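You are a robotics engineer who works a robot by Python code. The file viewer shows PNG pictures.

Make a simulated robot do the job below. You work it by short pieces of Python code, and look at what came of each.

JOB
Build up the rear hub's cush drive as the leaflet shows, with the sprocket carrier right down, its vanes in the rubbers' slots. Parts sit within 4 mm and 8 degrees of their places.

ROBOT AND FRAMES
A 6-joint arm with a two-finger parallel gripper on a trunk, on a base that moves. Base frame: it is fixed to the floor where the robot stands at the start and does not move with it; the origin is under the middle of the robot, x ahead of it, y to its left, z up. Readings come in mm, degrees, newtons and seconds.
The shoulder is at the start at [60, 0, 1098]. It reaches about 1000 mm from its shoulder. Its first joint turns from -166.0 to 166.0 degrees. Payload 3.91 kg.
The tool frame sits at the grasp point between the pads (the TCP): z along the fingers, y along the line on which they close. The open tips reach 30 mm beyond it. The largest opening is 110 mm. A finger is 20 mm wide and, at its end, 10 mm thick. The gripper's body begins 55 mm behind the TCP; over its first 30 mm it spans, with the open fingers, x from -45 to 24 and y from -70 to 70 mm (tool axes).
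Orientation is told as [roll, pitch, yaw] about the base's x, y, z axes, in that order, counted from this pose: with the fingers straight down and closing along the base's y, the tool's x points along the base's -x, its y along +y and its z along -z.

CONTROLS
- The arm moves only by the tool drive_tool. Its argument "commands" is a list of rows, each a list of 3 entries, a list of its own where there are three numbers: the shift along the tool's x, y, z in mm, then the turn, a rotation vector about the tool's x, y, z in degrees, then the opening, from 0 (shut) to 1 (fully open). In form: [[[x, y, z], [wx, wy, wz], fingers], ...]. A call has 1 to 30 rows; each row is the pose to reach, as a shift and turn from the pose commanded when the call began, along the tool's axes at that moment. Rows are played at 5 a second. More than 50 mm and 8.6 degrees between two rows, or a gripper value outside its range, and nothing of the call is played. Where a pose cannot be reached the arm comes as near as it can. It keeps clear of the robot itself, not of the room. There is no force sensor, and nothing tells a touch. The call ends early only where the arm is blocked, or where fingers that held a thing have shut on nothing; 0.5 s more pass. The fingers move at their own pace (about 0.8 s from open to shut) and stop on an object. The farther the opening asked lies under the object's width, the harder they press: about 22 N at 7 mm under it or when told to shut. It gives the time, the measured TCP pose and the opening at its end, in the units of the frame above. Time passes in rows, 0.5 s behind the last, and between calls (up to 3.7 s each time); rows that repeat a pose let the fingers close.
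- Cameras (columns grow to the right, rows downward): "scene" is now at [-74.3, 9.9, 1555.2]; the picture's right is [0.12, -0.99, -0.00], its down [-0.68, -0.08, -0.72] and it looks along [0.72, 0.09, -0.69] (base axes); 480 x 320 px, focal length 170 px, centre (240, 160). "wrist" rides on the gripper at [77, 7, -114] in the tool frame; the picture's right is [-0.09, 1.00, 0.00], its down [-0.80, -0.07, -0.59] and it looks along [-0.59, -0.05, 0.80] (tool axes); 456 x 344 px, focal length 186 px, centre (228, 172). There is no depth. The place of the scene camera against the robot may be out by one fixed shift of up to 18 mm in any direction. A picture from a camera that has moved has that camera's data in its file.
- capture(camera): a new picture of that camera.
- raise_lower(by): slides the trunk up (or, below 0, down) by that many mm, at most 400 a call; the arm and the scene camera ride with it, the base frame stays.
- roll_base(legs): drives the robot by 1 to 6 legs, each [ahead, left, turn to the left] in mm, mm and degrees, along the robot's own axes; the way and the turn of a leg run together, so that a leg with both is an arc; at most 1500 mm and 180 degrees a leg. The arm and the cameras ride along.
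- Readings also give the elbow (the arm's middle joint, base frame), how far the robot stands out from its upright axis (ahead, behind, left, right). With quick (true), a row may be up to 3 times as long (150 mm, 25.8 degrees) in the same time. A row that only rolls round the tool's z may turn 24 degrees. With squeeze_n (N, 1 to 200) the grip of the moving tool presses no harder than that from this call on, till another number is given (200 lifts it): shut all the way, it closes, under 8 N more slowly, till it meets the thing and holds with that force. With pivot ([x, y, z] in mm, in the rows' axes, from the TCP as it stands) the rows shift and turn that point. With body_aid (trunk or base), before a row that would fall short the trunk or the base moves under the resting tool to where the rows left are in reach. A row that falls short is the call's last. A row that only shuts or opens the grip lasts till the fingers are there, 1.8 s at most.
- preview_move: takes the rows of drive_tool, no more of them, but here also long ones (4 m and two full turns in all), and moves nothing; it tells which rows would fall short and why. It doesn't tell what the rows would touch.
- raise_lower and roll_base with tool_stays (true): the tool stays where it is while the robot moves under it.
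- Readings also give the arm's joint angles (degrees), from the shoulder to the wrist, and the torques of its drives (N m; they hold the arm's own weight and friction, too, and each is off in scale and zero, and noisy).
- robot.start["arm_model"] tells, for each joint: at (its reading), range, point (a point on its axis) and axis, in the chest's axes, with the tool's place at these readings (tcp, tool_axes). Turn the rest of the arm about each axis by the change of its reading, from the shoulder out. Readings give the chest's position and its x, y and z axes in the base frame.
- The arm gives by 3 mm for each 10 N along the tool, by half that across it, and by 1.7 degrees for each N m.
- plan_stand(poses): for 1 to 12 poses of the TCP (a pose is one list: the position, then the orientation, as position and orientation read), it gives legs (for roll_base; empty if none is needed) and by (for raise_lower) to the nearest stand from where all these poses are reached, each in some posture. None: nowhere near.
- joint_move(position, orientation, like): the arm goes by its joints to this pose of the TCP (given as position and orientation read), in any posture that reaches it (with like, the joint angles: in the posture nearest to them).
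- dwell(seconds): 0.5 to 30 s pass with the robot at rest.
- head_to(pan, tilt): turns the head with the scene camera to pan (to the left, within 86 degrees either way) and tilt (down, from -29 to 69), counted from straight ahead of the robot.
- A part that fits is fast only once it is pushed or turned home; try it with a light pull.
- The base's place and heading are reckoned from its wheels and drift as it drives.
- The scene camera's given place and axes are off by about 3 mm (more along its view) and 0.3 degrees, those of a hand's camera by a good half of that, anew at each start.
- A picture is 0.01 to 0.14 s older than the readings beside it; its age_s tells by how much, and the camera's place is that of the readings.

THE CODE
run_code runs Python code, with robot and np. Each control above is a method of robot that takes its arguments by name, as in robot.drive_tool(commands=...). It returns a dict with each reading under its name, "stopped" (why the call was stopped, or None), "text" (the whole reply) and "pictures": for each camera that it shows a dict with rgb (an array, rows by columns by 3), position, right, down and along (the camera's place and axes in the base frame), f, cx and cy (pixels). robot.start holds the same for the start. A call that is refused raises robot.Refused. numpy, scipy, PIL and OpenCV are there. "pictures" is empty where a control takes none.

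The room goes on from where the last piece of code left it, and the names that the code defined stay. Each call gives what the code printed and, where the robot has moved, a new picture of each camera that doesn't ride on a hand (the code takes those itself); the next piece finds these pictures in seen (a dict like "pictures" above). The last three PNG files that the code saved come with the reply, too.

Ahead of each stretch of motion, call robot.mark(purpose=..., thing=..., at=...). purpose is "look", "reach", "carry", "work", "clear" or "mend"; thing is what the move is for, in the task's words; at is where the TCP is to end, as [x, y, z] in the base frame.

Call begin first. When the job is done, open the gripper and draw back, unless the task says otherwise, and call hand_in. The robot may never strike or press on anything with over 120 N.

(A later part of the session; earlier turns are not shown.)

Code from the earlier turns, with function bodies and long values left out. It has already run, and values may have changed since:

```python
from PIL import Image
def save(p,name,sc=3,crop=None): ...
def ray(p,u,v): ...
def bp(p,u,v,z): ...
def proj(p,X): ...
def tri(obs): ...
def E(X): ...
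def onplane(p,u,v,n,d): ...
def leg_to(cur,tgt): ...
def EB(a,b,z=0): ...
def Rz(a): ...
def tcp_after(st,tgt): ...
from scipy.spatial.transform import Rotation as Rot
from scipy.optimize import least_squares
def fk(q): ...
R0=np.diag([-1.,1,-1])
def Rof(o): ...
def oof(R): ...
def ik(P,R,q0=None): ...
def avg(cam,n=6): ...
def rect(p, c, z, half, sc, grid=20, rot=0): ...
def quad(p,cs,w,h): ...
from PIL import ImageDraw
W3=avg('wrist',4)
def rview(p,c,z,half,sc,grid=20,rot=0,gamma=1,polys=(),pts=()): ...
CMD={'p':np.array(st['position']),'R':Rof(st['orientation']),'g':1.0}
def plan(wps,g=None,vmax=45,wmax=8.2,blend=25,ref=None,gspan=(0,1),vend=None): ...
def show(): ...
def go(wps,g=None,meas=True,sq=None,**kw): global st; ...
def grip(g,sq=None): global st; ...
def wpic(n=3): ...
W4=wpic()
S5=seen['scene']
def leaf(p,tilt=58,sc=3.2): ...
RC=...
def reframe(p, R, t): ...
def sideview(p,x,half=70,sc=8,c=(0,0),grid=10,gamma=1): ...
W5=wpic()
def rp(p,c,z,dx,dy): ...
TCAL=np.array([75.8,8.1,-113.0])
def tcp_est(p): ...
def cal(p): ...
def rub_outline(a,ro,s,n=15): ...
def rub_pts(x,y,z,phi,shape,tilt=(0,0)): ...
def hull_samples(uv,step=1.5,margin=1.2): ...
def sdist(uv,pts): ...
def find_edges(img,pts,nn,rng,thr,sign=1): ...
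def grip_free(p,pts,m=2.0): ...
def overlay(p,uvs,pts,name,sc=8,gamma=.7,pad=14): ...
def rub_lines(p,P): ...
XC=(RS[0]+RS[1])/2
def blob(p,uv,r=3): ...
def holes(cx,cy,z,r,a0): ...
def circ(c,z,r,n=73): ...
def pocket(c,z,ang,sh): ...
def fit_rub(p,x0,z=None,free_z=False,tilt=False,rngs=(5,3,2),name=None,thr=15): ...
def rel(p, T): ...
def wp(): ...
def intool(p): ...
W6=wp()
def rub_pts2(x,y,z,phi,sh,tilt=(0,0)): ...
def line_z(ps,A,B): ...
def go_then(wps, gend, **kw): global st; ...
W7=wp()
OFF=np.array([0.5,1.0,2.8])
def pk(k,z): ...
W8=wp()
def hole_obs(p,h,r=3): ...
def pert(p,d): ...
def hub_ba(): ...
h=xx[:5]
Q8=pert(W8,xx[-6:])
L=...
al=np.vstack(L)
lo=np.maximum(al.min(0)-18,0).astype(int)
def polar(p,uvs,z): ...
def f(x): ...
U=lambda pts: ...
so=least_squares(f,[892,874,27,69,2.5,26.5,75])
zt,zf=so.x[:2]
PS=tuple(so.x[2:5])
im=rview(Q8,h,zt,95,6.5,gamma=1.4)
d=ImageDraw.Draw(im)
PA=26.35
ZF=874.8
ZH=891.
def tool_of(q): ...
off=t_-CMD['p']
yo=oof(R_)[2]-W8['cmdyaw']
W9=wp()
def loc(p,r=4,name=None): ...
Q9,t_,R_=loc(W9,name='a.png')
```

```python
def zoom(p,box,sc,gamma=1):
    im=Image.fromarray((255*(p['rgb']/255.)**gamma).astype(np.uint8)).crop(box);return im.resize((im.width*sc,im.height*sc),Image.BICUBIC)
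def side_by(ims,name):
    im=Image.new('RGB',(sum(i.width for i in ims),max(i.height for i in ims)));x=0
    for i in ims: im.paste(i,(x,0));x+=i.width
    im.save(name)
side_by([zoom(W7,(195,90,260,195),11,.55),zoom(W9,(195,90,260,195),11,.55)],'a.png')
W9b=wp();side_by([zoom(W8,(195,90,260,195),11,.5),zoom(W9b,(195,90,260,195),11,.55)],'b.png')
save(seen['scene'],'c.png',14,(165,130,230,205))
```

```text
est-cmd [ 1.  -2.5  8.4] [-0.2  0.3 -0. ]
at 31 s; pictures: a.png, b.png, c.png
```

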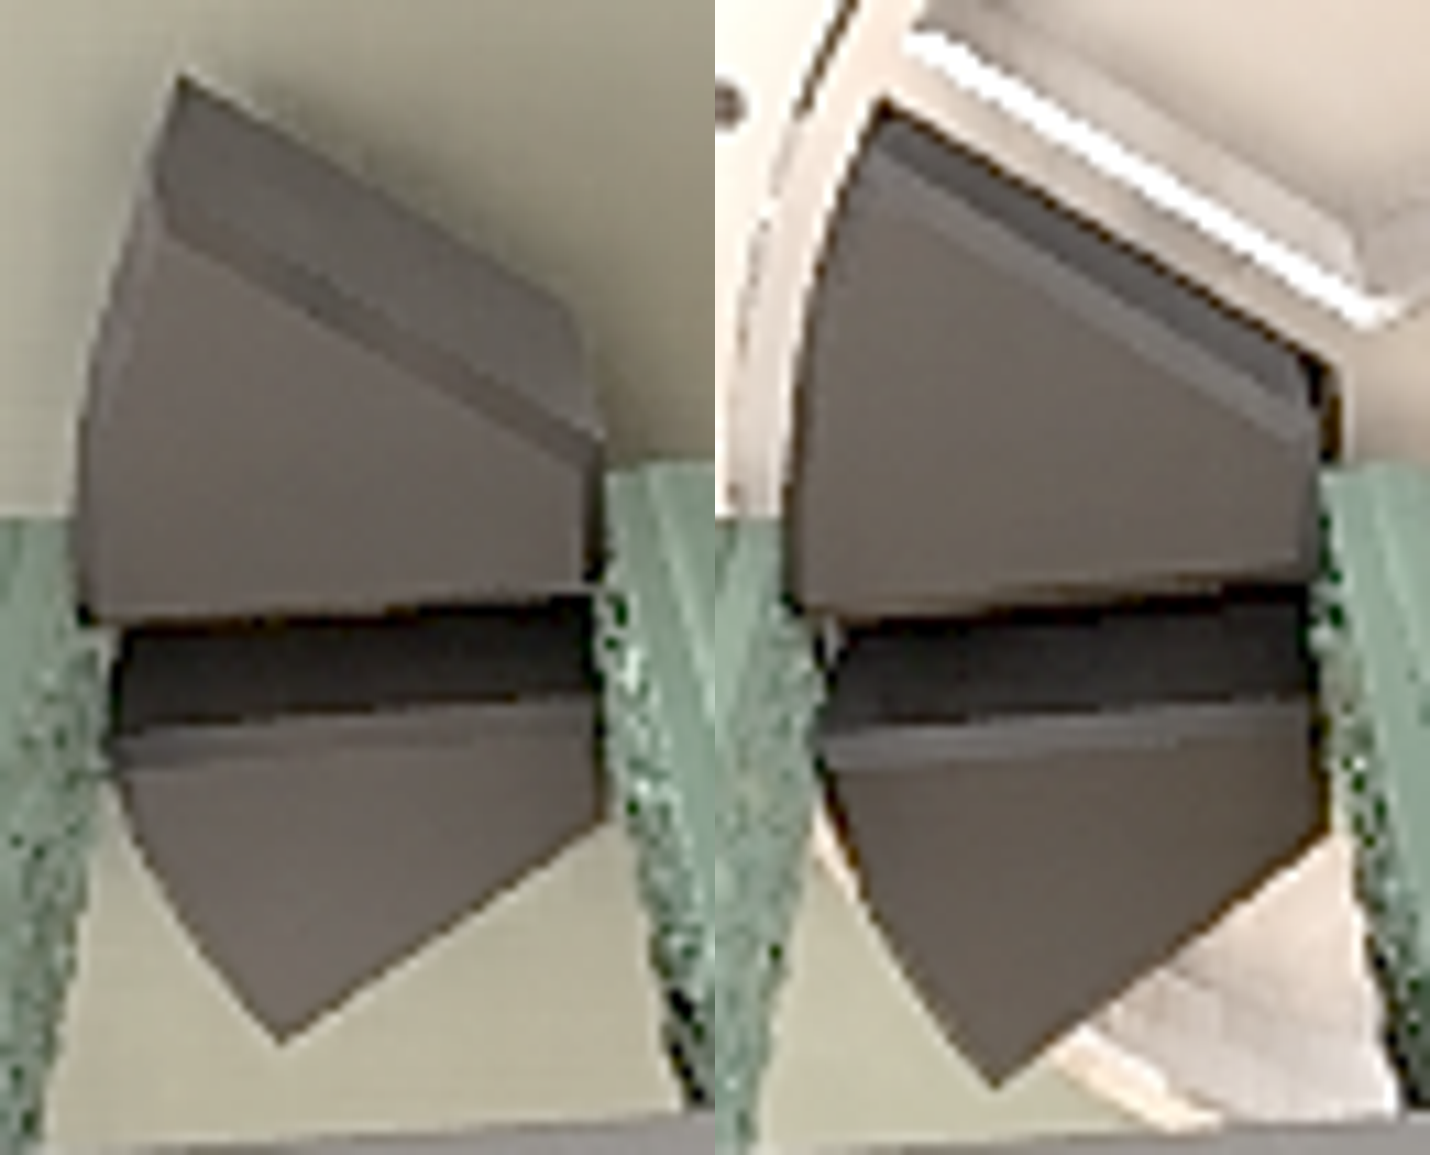

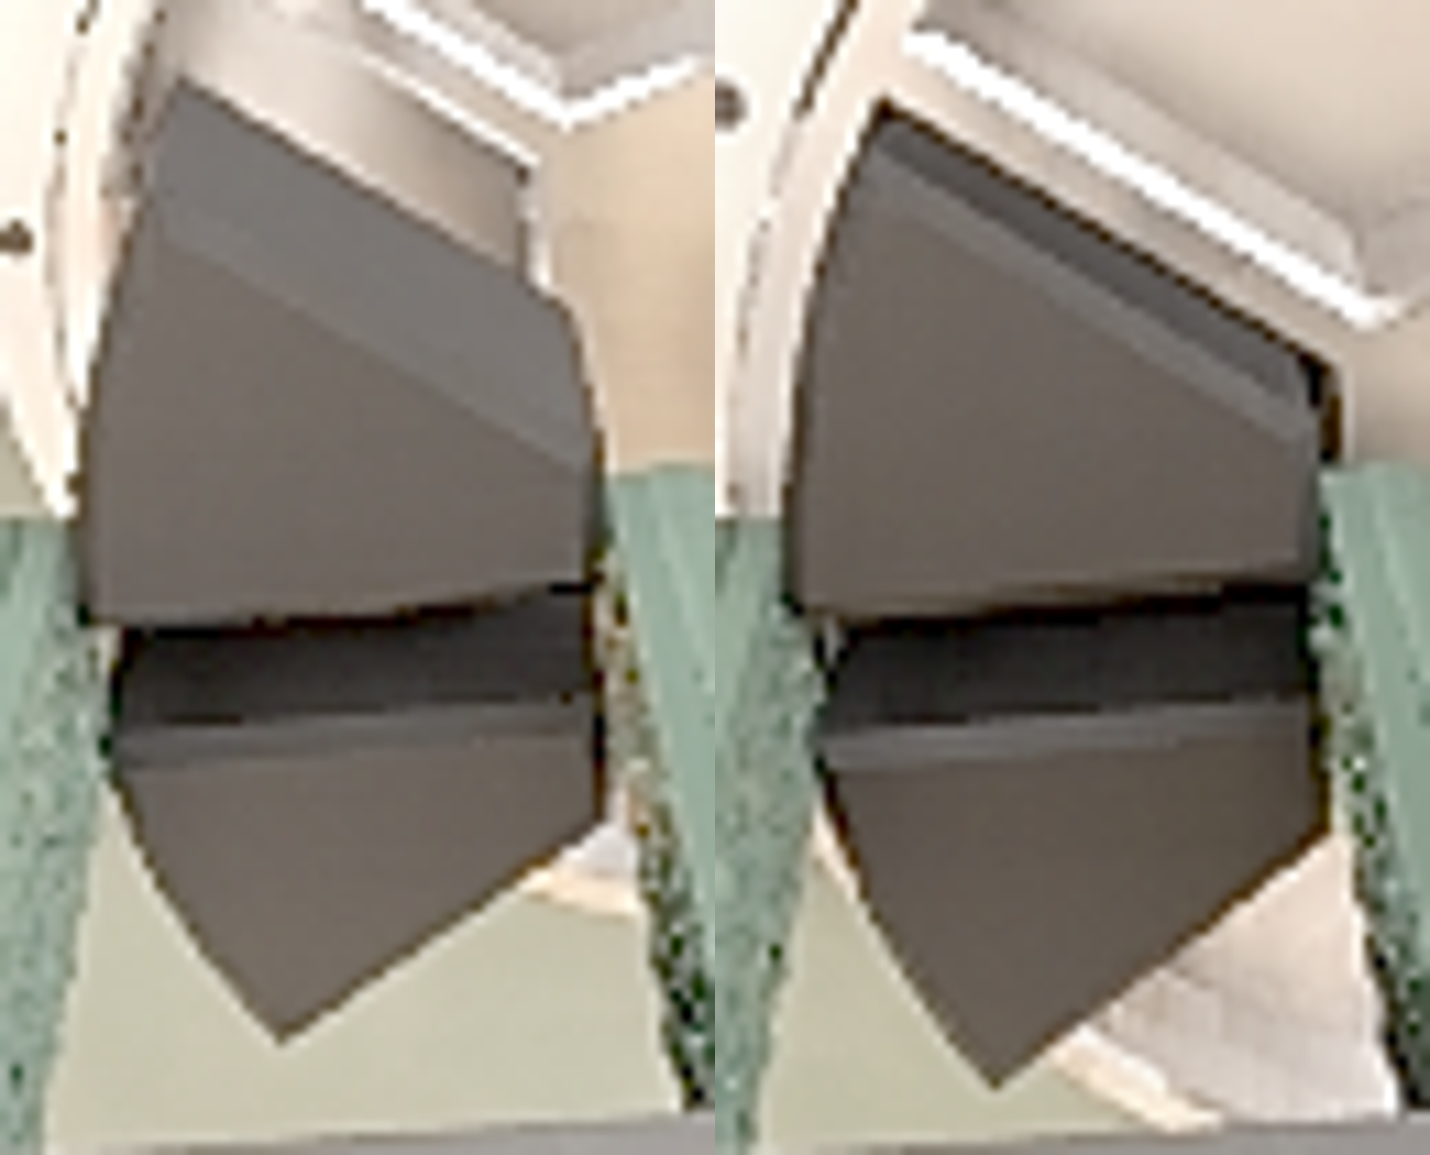

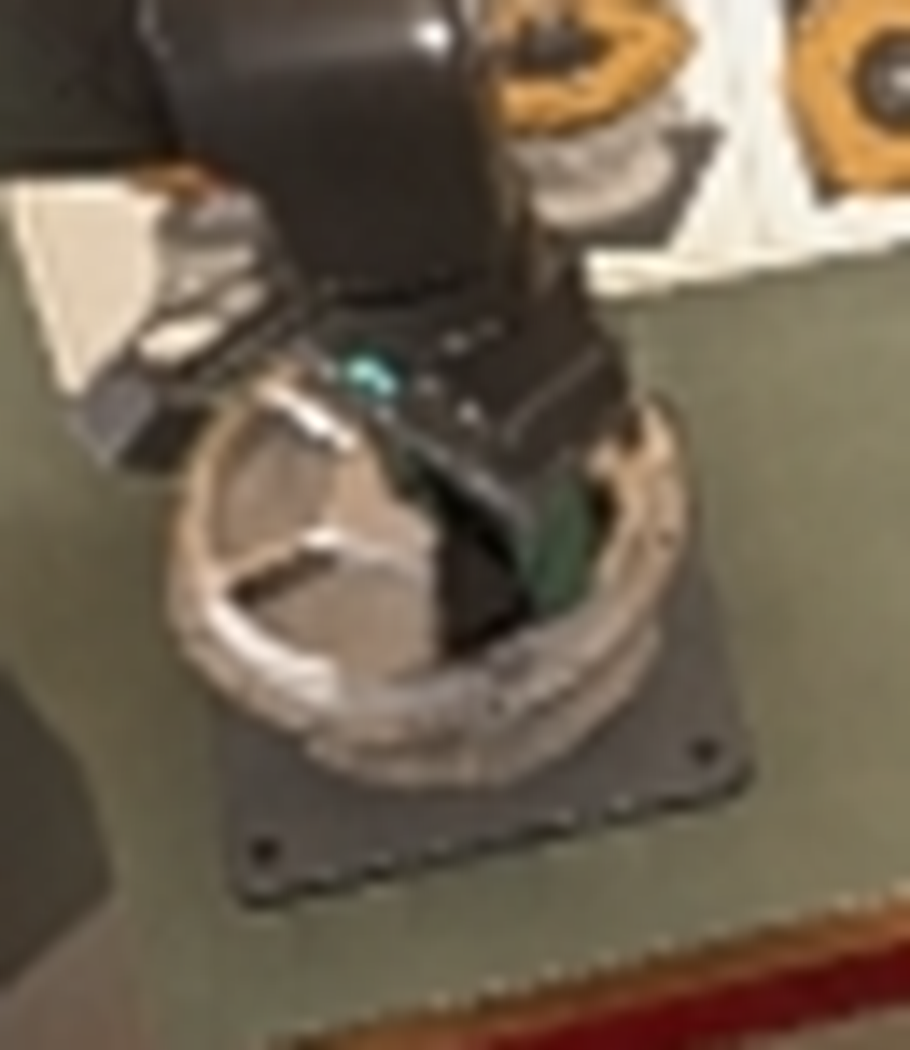

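```python
def rub_feat(sh):
    a,ro,s,hh,c,cv,sw,sc_=sh;o=rub_outline(a,ro,s);oc=rub_outline(a+c,ro-c,s+c)
    F={}
    for n,i in (('ni',0),('no',1),('fo',-2),('fi',-1)):
        F['t'+n]=[*oc[i],0];F['c'+n]=[*o[i],-cv];F['b'+n]=[*o[i],-hh]
    for n,sg in (('n',-1),('f',1)):
        F['s'+n+'i']=[a+c-XC,sg*(sw+sc_),0];F['s'+n+'o']=[np.sqrt((ro-c)**2-(sw+sc_)**2)-XC,sg*(sw+sc_),0]
        F['k'+n+'i']=[a-XC,sg*sw,-cv];F['k'+n+'o']=[np.sqrt(ro**2-sw**2)-XC,sg*sw,-cv]
    return {k:np.array(v) for k,v in F.items()}
m7=dict(tno=(163,232),tni=(578,470),tfo=(281,1047),cno=(155,190),cni=(602,440),bno=(183,72),bni=(570,312),sno=(100,622),sni=(580,590),sfo=(135,768),sfi=(585,730),kfo=(108,735),kfi=(603,695),cfi=(607,815))
q=intool(W7)
def f(x):
    F=rub_feat(x[4:]);return np.r_[np.concatenate([proj(q,Rz(x[3])@F[k]+x[:3])-(np.array(v)/11+[195,90]) for k,v in m7.items()]),(x[5]-x[4]-39.3)*2,(x[5]+x[4])/2-XC-1.2]
so=least_squares(f,[0,0,-19,-90,29,68,4.3,28,2,2,4,2]);print(np.round(so.x,2).tolist(),so.fun)
go_then([(CMD['p']+[0,0,2],W9['cmdyaw'])],0.42)
W10=wp();Q10,t_,R_=loc(W10,name='a.png')
side_by([zoom(W9,(195,90,260,195),11,.55),zoom(W10,(195,90,260,195),11,.55)],'b.png')
```

```text
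[1.84, 1.23, -20.19, -89.8, 29.12, 68.35, 4.07, 28.85, 1.67, 2.92, 4.88, 1.38] [ 0.2  0.3  0.1  0.2  0.5 -0.9  0.1 -0.5 -0.3  0.1  0.1  0.5 -0.1 -0.3
 -0.2  0.4  0.2 -0.3 -0.9  0.1  0.2  0.2 -0.4  0.   0.2  0.1  0.1  0.1
 -0.1  0.2]
2 rows t 31.5 p [1194.3, 231.9, 922.9] o [0.0, 0.2, 116.3] w 46.2 q [38.8, 38.7, 0.0, 110.7, 0.2, 30.6, 48.0] tq [-0.04, -10.68, -0.26, -3.48, -0.71, -0.46, -0.22] stop None
est-cmd [0.3 0.1 2.2] [ 0.   0.2 -0. ]
loc 6 holes [0.04, -0.68, 0.71, -0.03, 0.0, -0.08] res 4.2 tcp [1193.8  230.8  924.1] [ -0.1   0.3 116.3] off [ 0.5 -0.6  2.8]
at 32 s; pictures: scene, a.png, b.png
```

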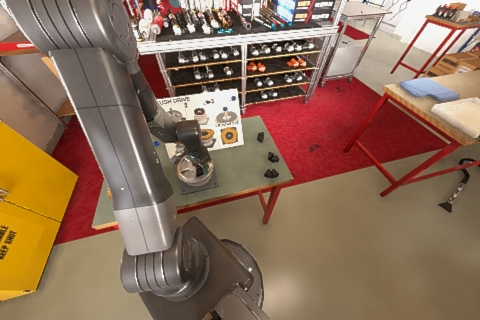

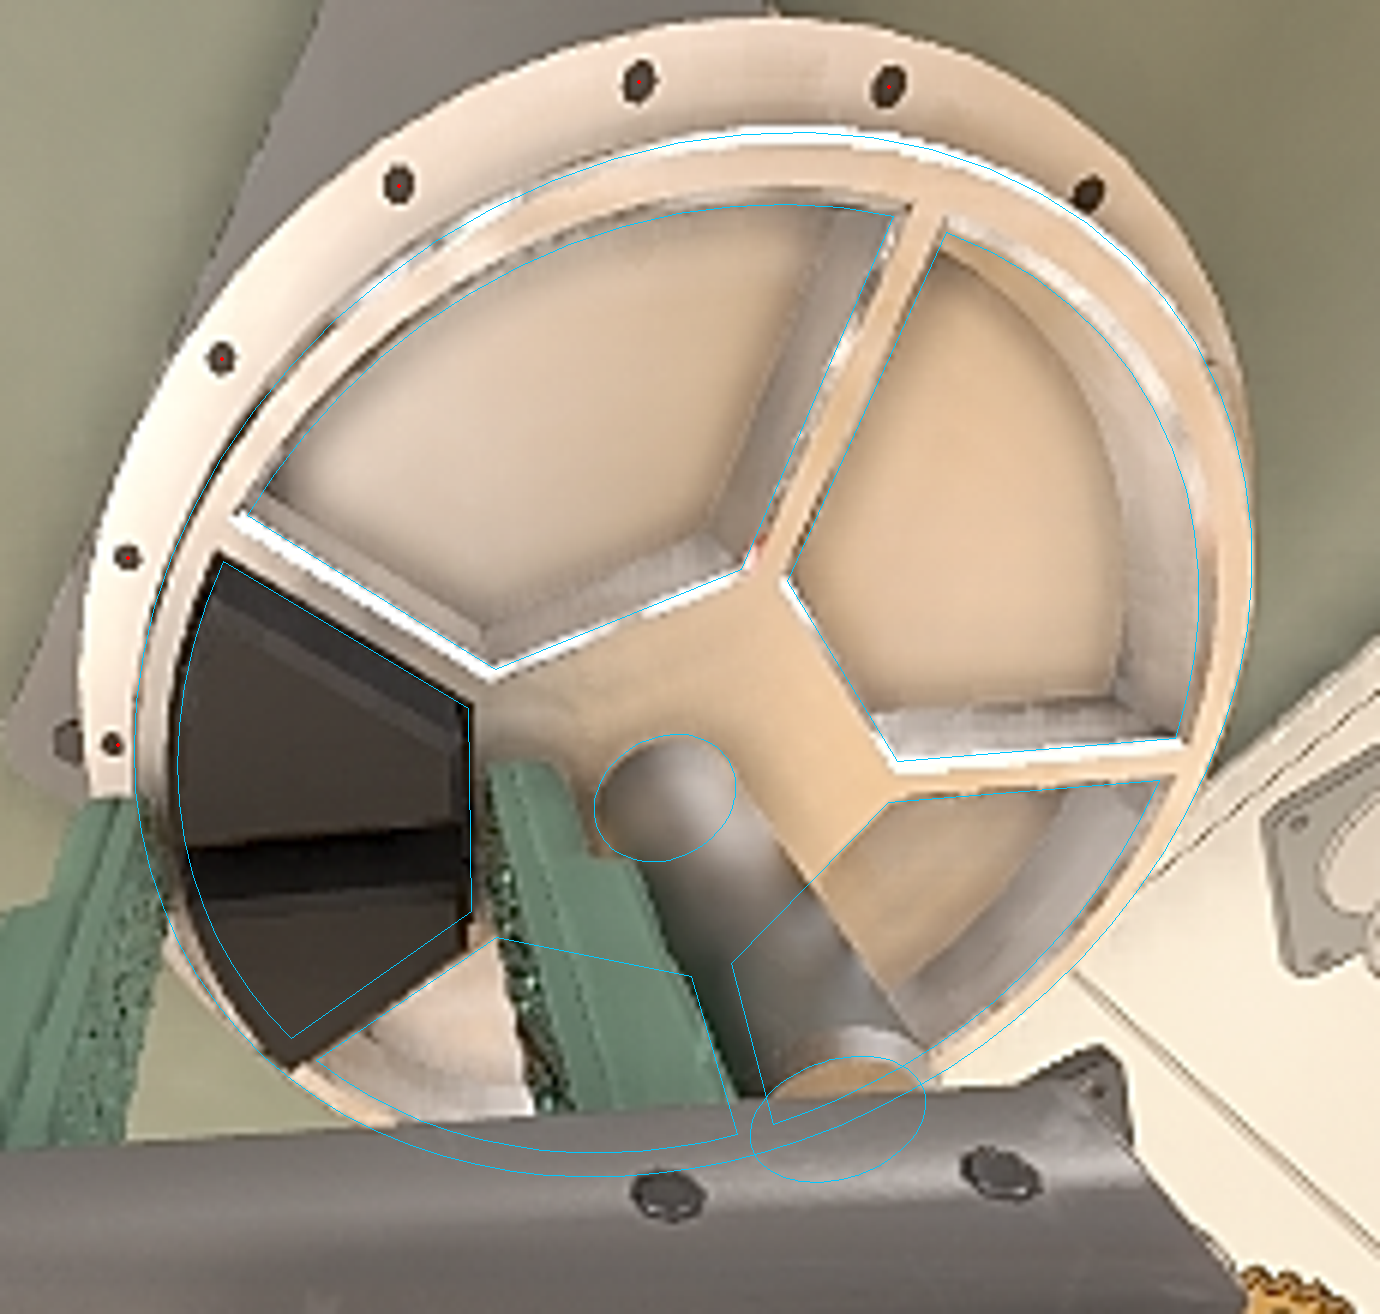

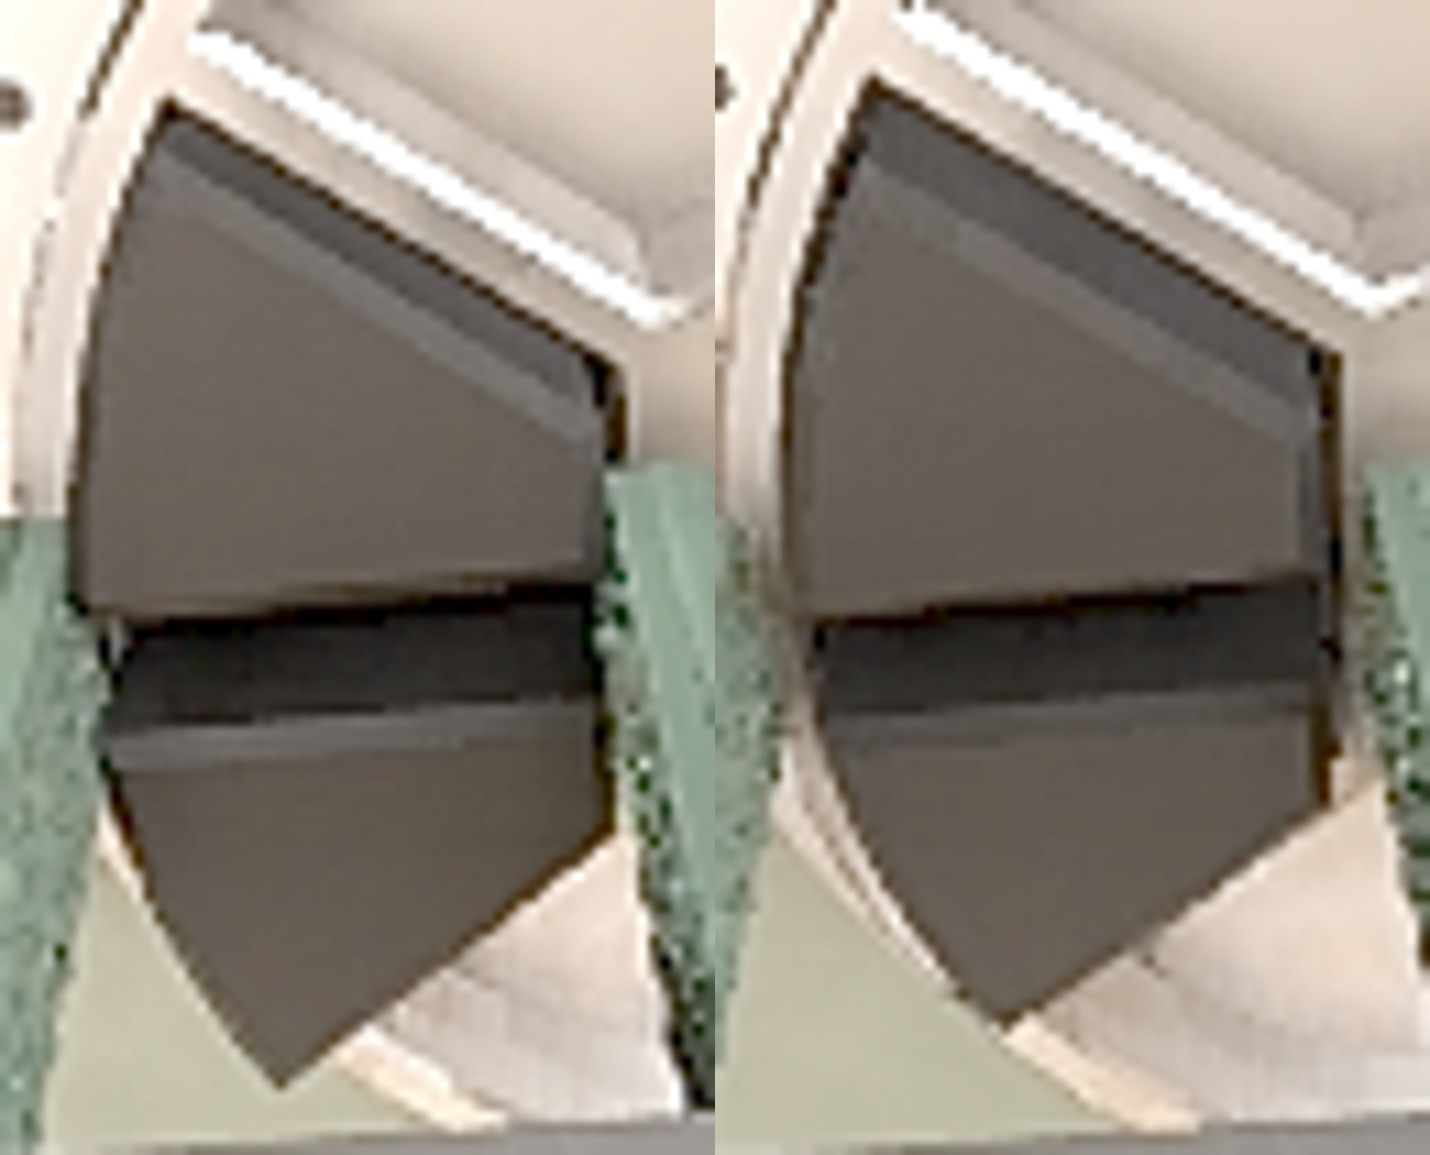

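```python
RSH=so.x[4:].copy();XC=(RSH[0]+RSH[1])/2
m10=dict(tno=(165,207),tni=(583,443),tfo=(285,1030),cno=(155,162),sno=(100,615),sni=(585,575),sfo=(140,757),sfi=(590,715),kfo=(112,722),kfi=(605,680),cfi=(612,795))
F=rub_feat(RSH)
def f(x):
    R=Rot.from_rotvec(np.radians([x[4],x[5],0])).as_matrix()@Rz(x[3]);return np.concatenate([proj(Q10,R@F[k]+x[:3])-(np.array(v)/11+[195,90]) for k,v in m10.items()])
so2=least_squares(f,[*pk(0,904),PA,0,0]);print(so2.x,pk(0,904),np.std(so2.fun))
RS=RSH[:4].copy()
def rub_pts(x,y,z,phi,shape,tilt=(0,0)):
    a,ro,s,hh,c,cv=RSH[:6];o=rub_outline(a,ro,s);oc=rub_outline(a+c,ro-c,s+c);n=len(o)
    P=np.r_[np.c_[oc,np.zeros(n)],np.c_[o,np.full(n,-cv)],np.c_[o,np.full(n,-hh)]]
    return P@(Rot.from_rotvec(np.radians([*tilt,0])).as_matrix()@Rz(phi)).T+[x,y,z]
def rub_lines(p,P):
    uv=proj(p,P);n=len(uv)//3
    return [np.r_[uv[i*n:i*n+n],uv[i*n:i*n+1]] for i in range(3)]
fit_rub(intool(W7),[1.8,0,-90],z=-20.2,free_z=True,rngs=(2,1.5),name='a.png',thr=8)
fit_rub(intool(W7),[1.8,0,-90],z=-20.2,rngs=(2,1.5),thr=8)
for p in (W5,W6,W7): fit_rub(p,[1204,473,-4.6],z=829,free_z=True,thr=8)
r5=fit_rub(W4,[1301,542,-25],z=829);r2=fit_rub(W3,[1053,618,54],z=829)
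rview(S5,[800,-90],829,70,6,gamma=.6).save('b.png')
```

```text
[1193.4  231.3  903.2   26.8    1.3   -0.1] [1192.9  230.7  904. ] 0.4116598636460999
rub [  0.8  -0.3 -18.  -90.    0.   -0. ] 91 0.19
rub [  1.7  -0.4 -20.2 -89.8   0.   -0. ] 91 0.29
rub [1204.5  472.6  831.6   -4.6   -0.     0. ] 105 0.34
rub [1204.1  472.6  830.3   -4.7    0.     0. ] 127 0.33
rub [1204.2  471.8  830.9   -4.6    0.     0. ] 91 0.2
rub [1300.4  545.3  829.   -25.2   -0.    -0. ] 48 0.18
rub [1050.8  620.7  829.    54.    -0.     0. ] 64 0.24
at 32 s; pictures: a.png, b.png
```

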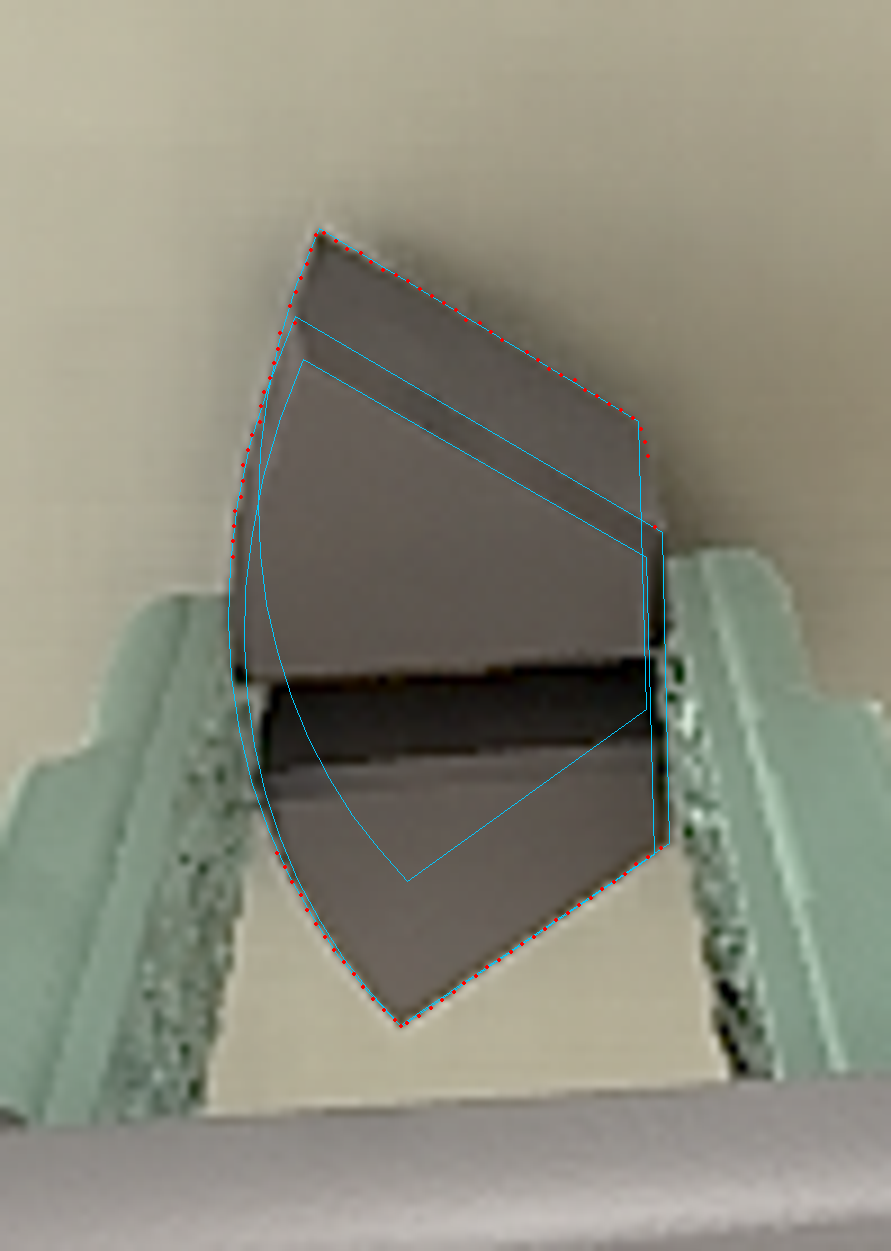

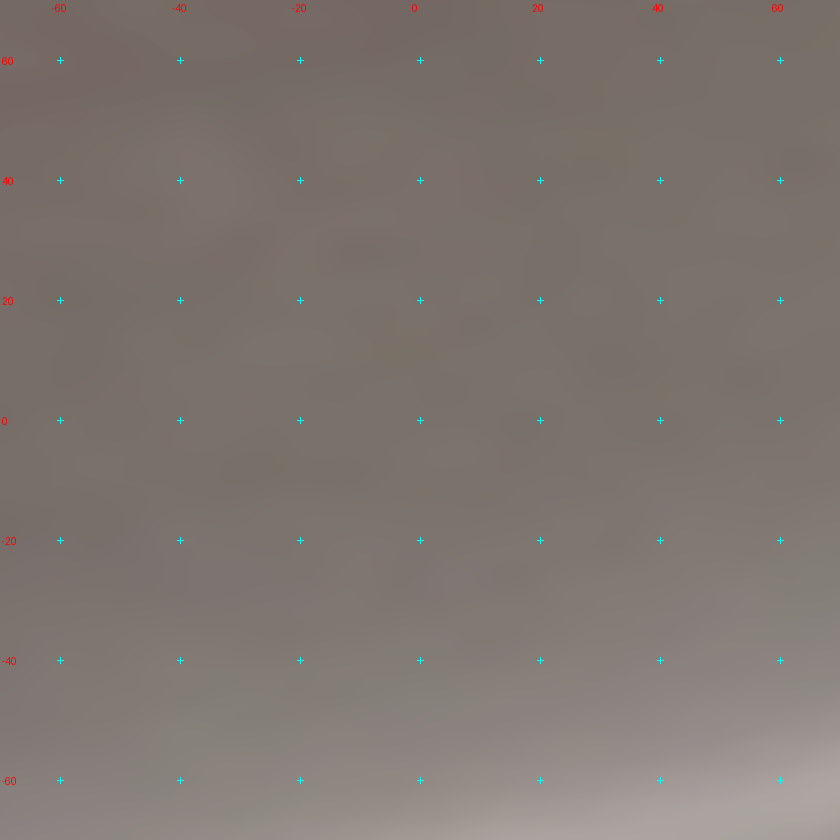

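```python
ZR=830.5
def yaw(): return oof(CMD['R'])[2]
robot.mark(purpose='clear',thing='first rubber',at=pk(0,958).tolist())
go([(CMD['p']+[0,0,34],yaw())],meas=False)
robot.mark(purpose='reach',thing='second rubber',at=[r5[0],r5[1],849])
go([(CMD['p']+[45,100,0],100),(np.array([r5[0]-10,r5[1]-30,925])-OFF,r5[3]+93),(np.array([r5[0],r5[1],885])-OFF,r5[3]+90)],g=.55,gspan=(.3,1),meas=False)
W11=wp();r5=fit_rub(W11,r5[[0,1,3]],z=ZR,name='a.png',thr=8);fit_rub(W11,r5[[0,1,3]],z=ZR,free_z=True,thr=8);save(W11,'w.png',2)
```

```text
3 rows t 32.5 p [1193.3, 229.5, 954.8] o [0.1, 0.0, 116.3] w 46.2 q [38.5, 34.0, 0.0, 110.2, 0.0, 35.7, 48.5] tq [-0.3, -10.33, -0.49, -3.96, -0.69, -0.05, -0.18] stop None
['head pan, tilt: [-48.0, 52.0]']
10 rows t 34.9 p [1301.1, 542.6, 882.8] o [-0.1, 0.2, 64.8] w 60.2 q [79.9, 53.9, 0.0, 84.4, 0.0, 41.7, 58.7] tq [-0.42, -15.77, -0.46, -4.46, -0.87, -0.25, -0.16] stop None
['head pan, tilt: [-48.0, 52.0]']
est-cmd [ 0.5 -2.3  1.5] [-0.1  0.2 -0. ]
rub [1301.2  545.7  830.5  -25.2    0.     0. ] 114 0.31
rub [1301.   545.4  831.4  -25.2    0.     0. ] 116 0.29
at 35 s; pictures: scene, a.png, w.png
```

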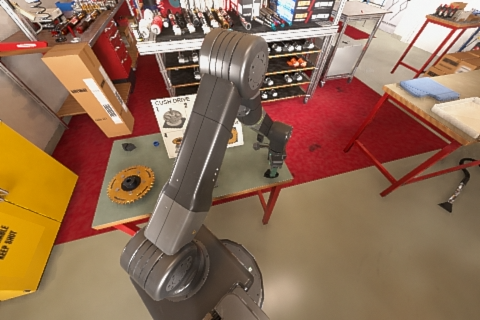

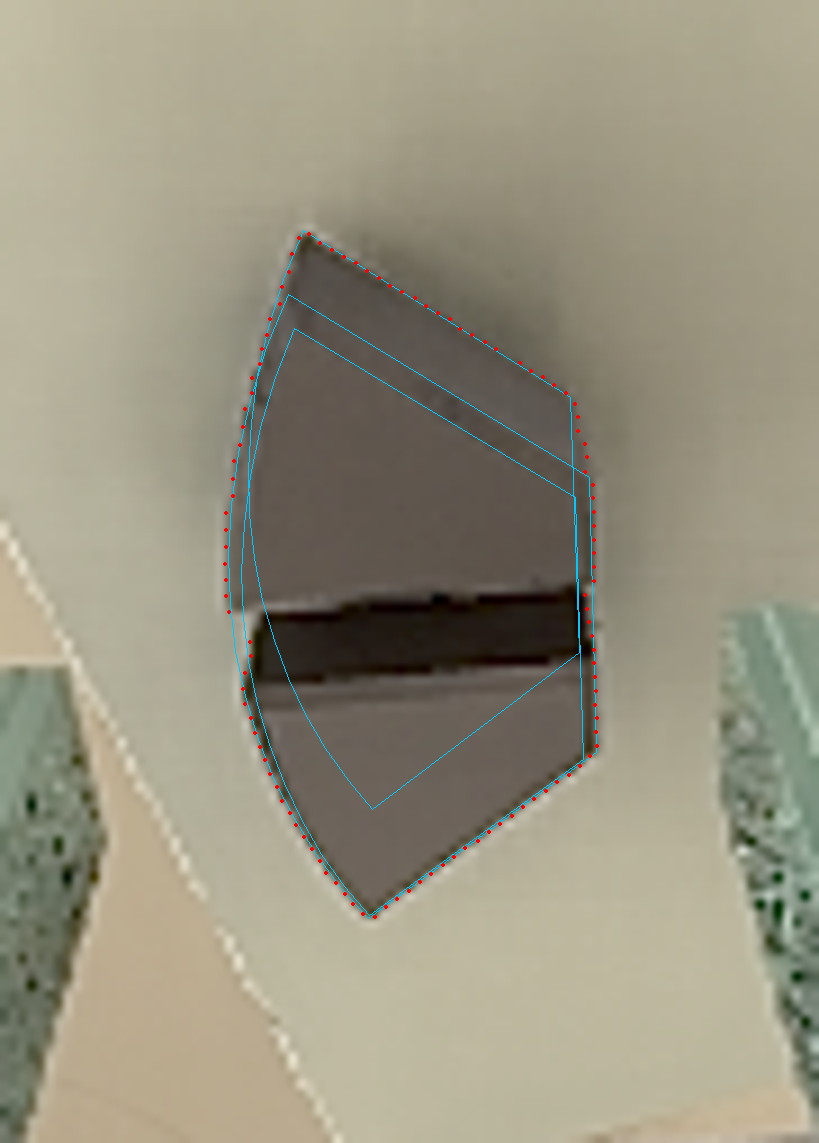

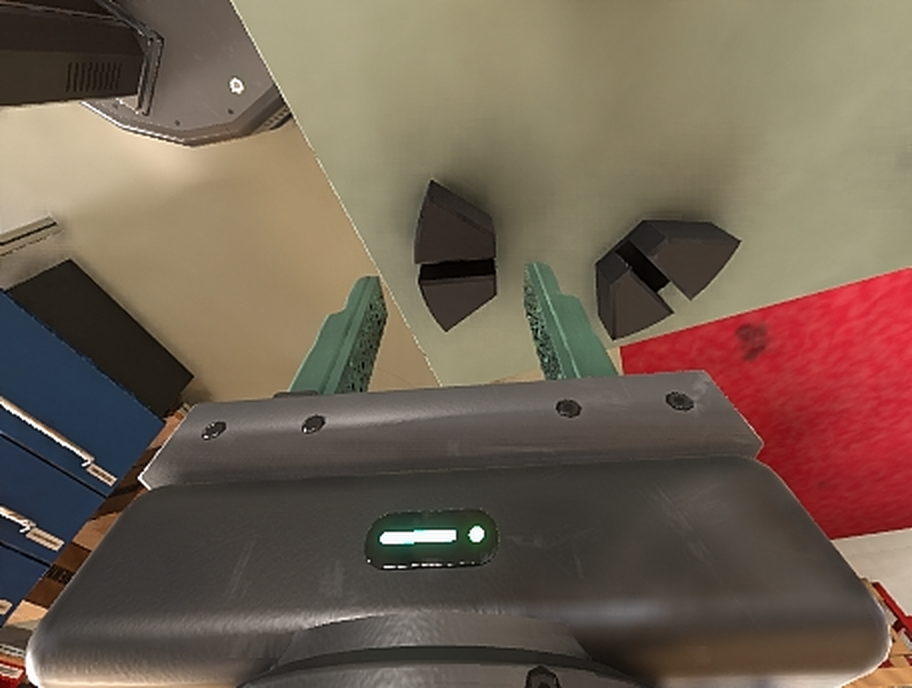

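```python
r3=fit_rub(W11,[1210,610,122],z=ZR,rngs=(8,5,3,2),thr=8,name='b.png')
def pick(p,r,ya):
    o=0.65*(tcp_est(p)-p['cmd'])+0.35*np.array([0.3,-.3,2.5])
    go_then([(np.array([r[0],r[1],849.3])-o,ya)],0,vmax=25)
def inhand(p,ph=-90,name='a.png'):
    a=fit_rub(intool(p),[0,0,ph],z=-19,free_z=True,rngs=(4,2,1.5),name=name,thr=8)
    b=fit_rub(intool(p),[0,0,ph],z=a[2]-.8,rngs=(4,2,1.5),thr=8);return b
pick(W11,r5,r5[3]+90)
W12=wp();ih=inhand(W12)
```

```text
rub [1216.1  605.   830.5  111.1    0.     0. ] 123 0.14
5 rows t 37.2 p [1302.4, 546.8, 847.2] o [0.4, 0.2, 64.9] w 39.0 q [80.5, 58.1, 0.0, 83.3, 0.4, 38.2, 57.7] tq [-0.6, -16.36, -0.82, -3.38, -0.76, 0.01, -0.14] stop None
est-cmd [1.4 0.1 0.4] [0.4 0.2 0.1]
rub [ -2.   -0.2 -17.4 -90.1   0.   -0. ] 94 0.2
rub [ -1.6  -0.2 -18.2 -90.    0.   -0. ] 93 0.19
at 37 s; pictures: scene, b.png, a.png
```

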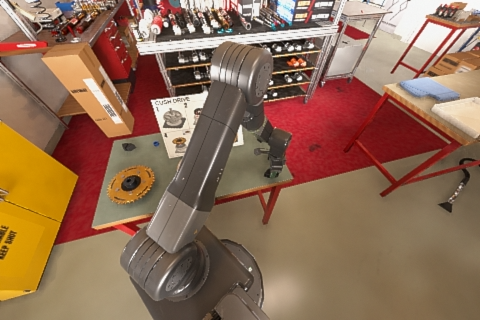

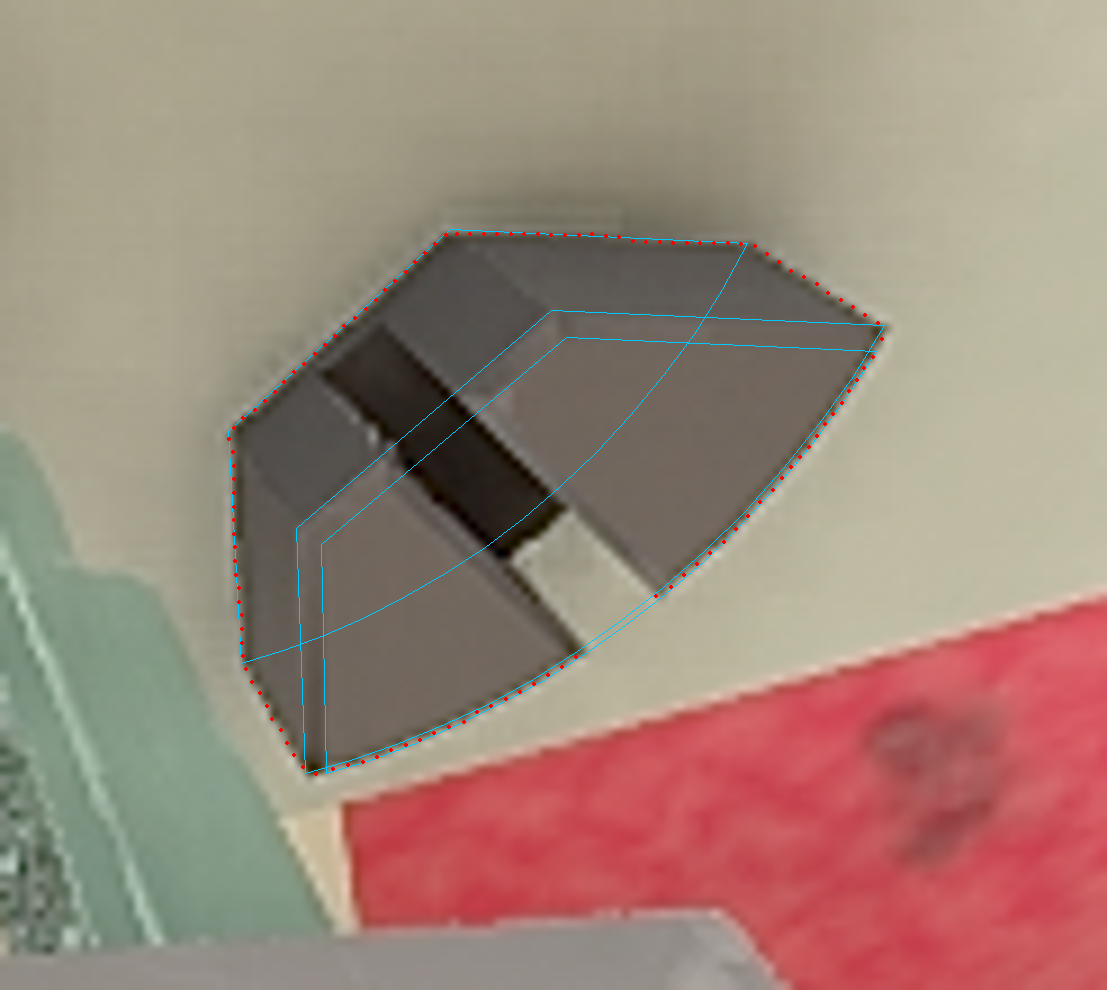

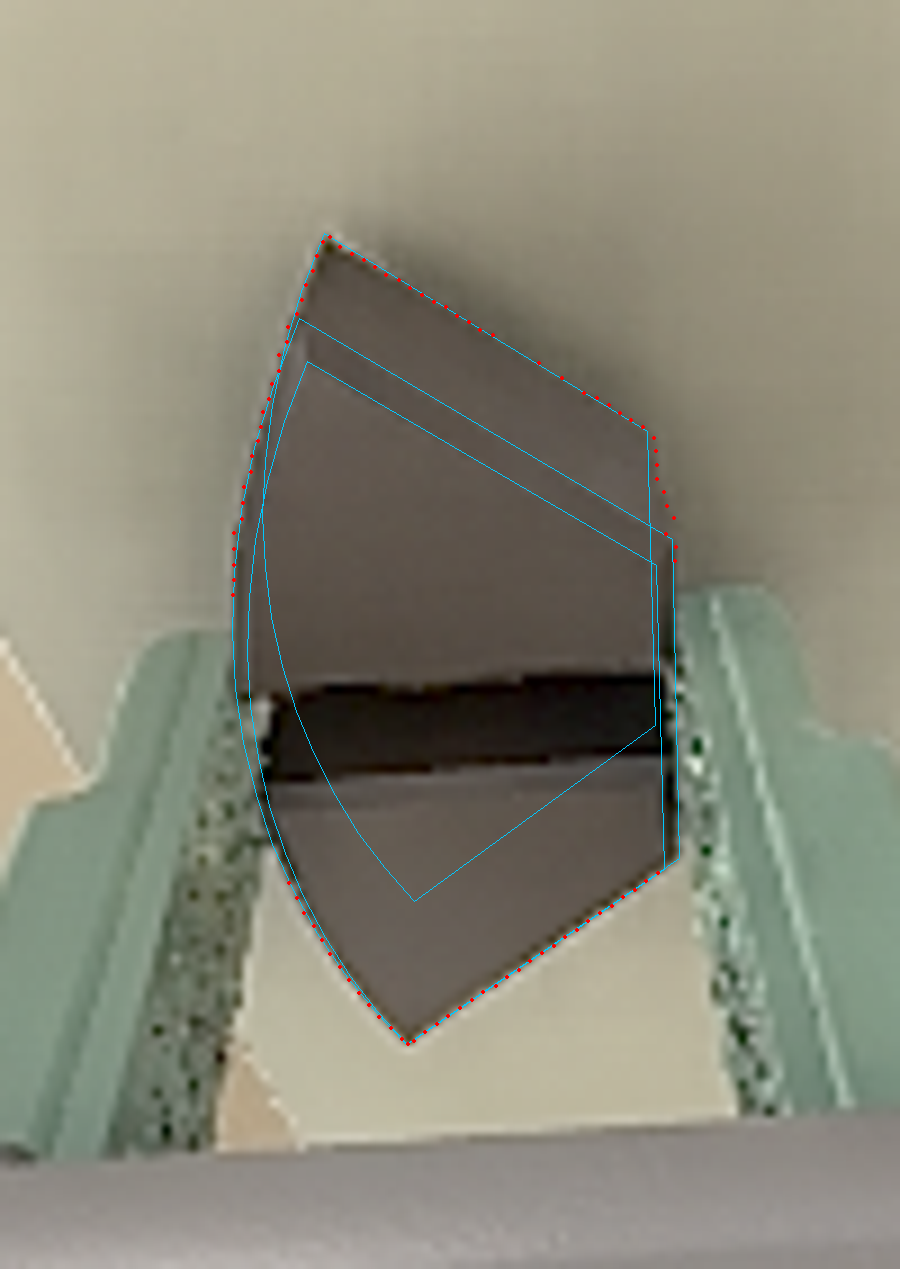

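```python
OFFH=np.array([0.1,-0.6,2.5])
def tgt(k,ih,z):
    ya=PA+72*k-ih[3];T=pk(k,z)-Rz(ya)@[ih[0],ih[1],0];return T,ya
T,ya=tgt(4,ih,944)
robot.mark(purpose='carry',thing='second rubber into its hub pocket',at=[T[0],T[1],923])
c=CMD['p'].copy()
go([(c+[0,0,50],yaw()),(c+[-12,-90,125],60),([1250,225,985],47),(T+[0,0,42]-OFFH,ya),(T-OFFH,ya)],meas=False,blend=16)
W13=wp();Q13,t_,R_=loc(W13,name='a.png')
def err(k,ih,t_,R_):
    X=t_+R_@R0@[ih[0],ih[1],ih[2]-RSH[3]];e=Rz(-PA-72*k)@(X-pk(k,ZF));ey=(oof(R_)[2]+ih[3]-PA-72*k+180)%360-180
    print('bottom err radial,tang,z',e,'yaw',round(ey,2));return X-pk(k,ZF),ey
e_,ey=err(4,ih,t_,R_)
side_by([zoom(W12,(195,85,260,195),11,.55),zoom(W13,(195,85,260,195),11,.55)],'b.png')
```

```text
14 rows t 41.0 p [1184.0, 177.4, 942.8] o [0.1, 0.0, 44.5] w 39.0 q [29.9, 35.1, 0.0, 112.4, -0.3, 32.5, 129.2] tq [0.37, -10.91, -0.87, -2.89, -0.7, -0.16, -0.17] stop None
['head pan, tilt: [-48.0, 52.0]']
est-cmd [-0.2  0.7  1.5] [0.1 0.  0.1]
loc 3 holes [-1.77, -1.05, 0.04, -0.06, 0.07, -0.03] res 0.2 tcp [1182.5  175.8  943.1] [ 0.1 -0.  44.5] off [-1.8 -0.4  1.6]
bottom err radial,tang,z [-1.5 -1.2 21.3] yaw 0.09
at 41 s; pictures: scene, a.png, b.png
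```

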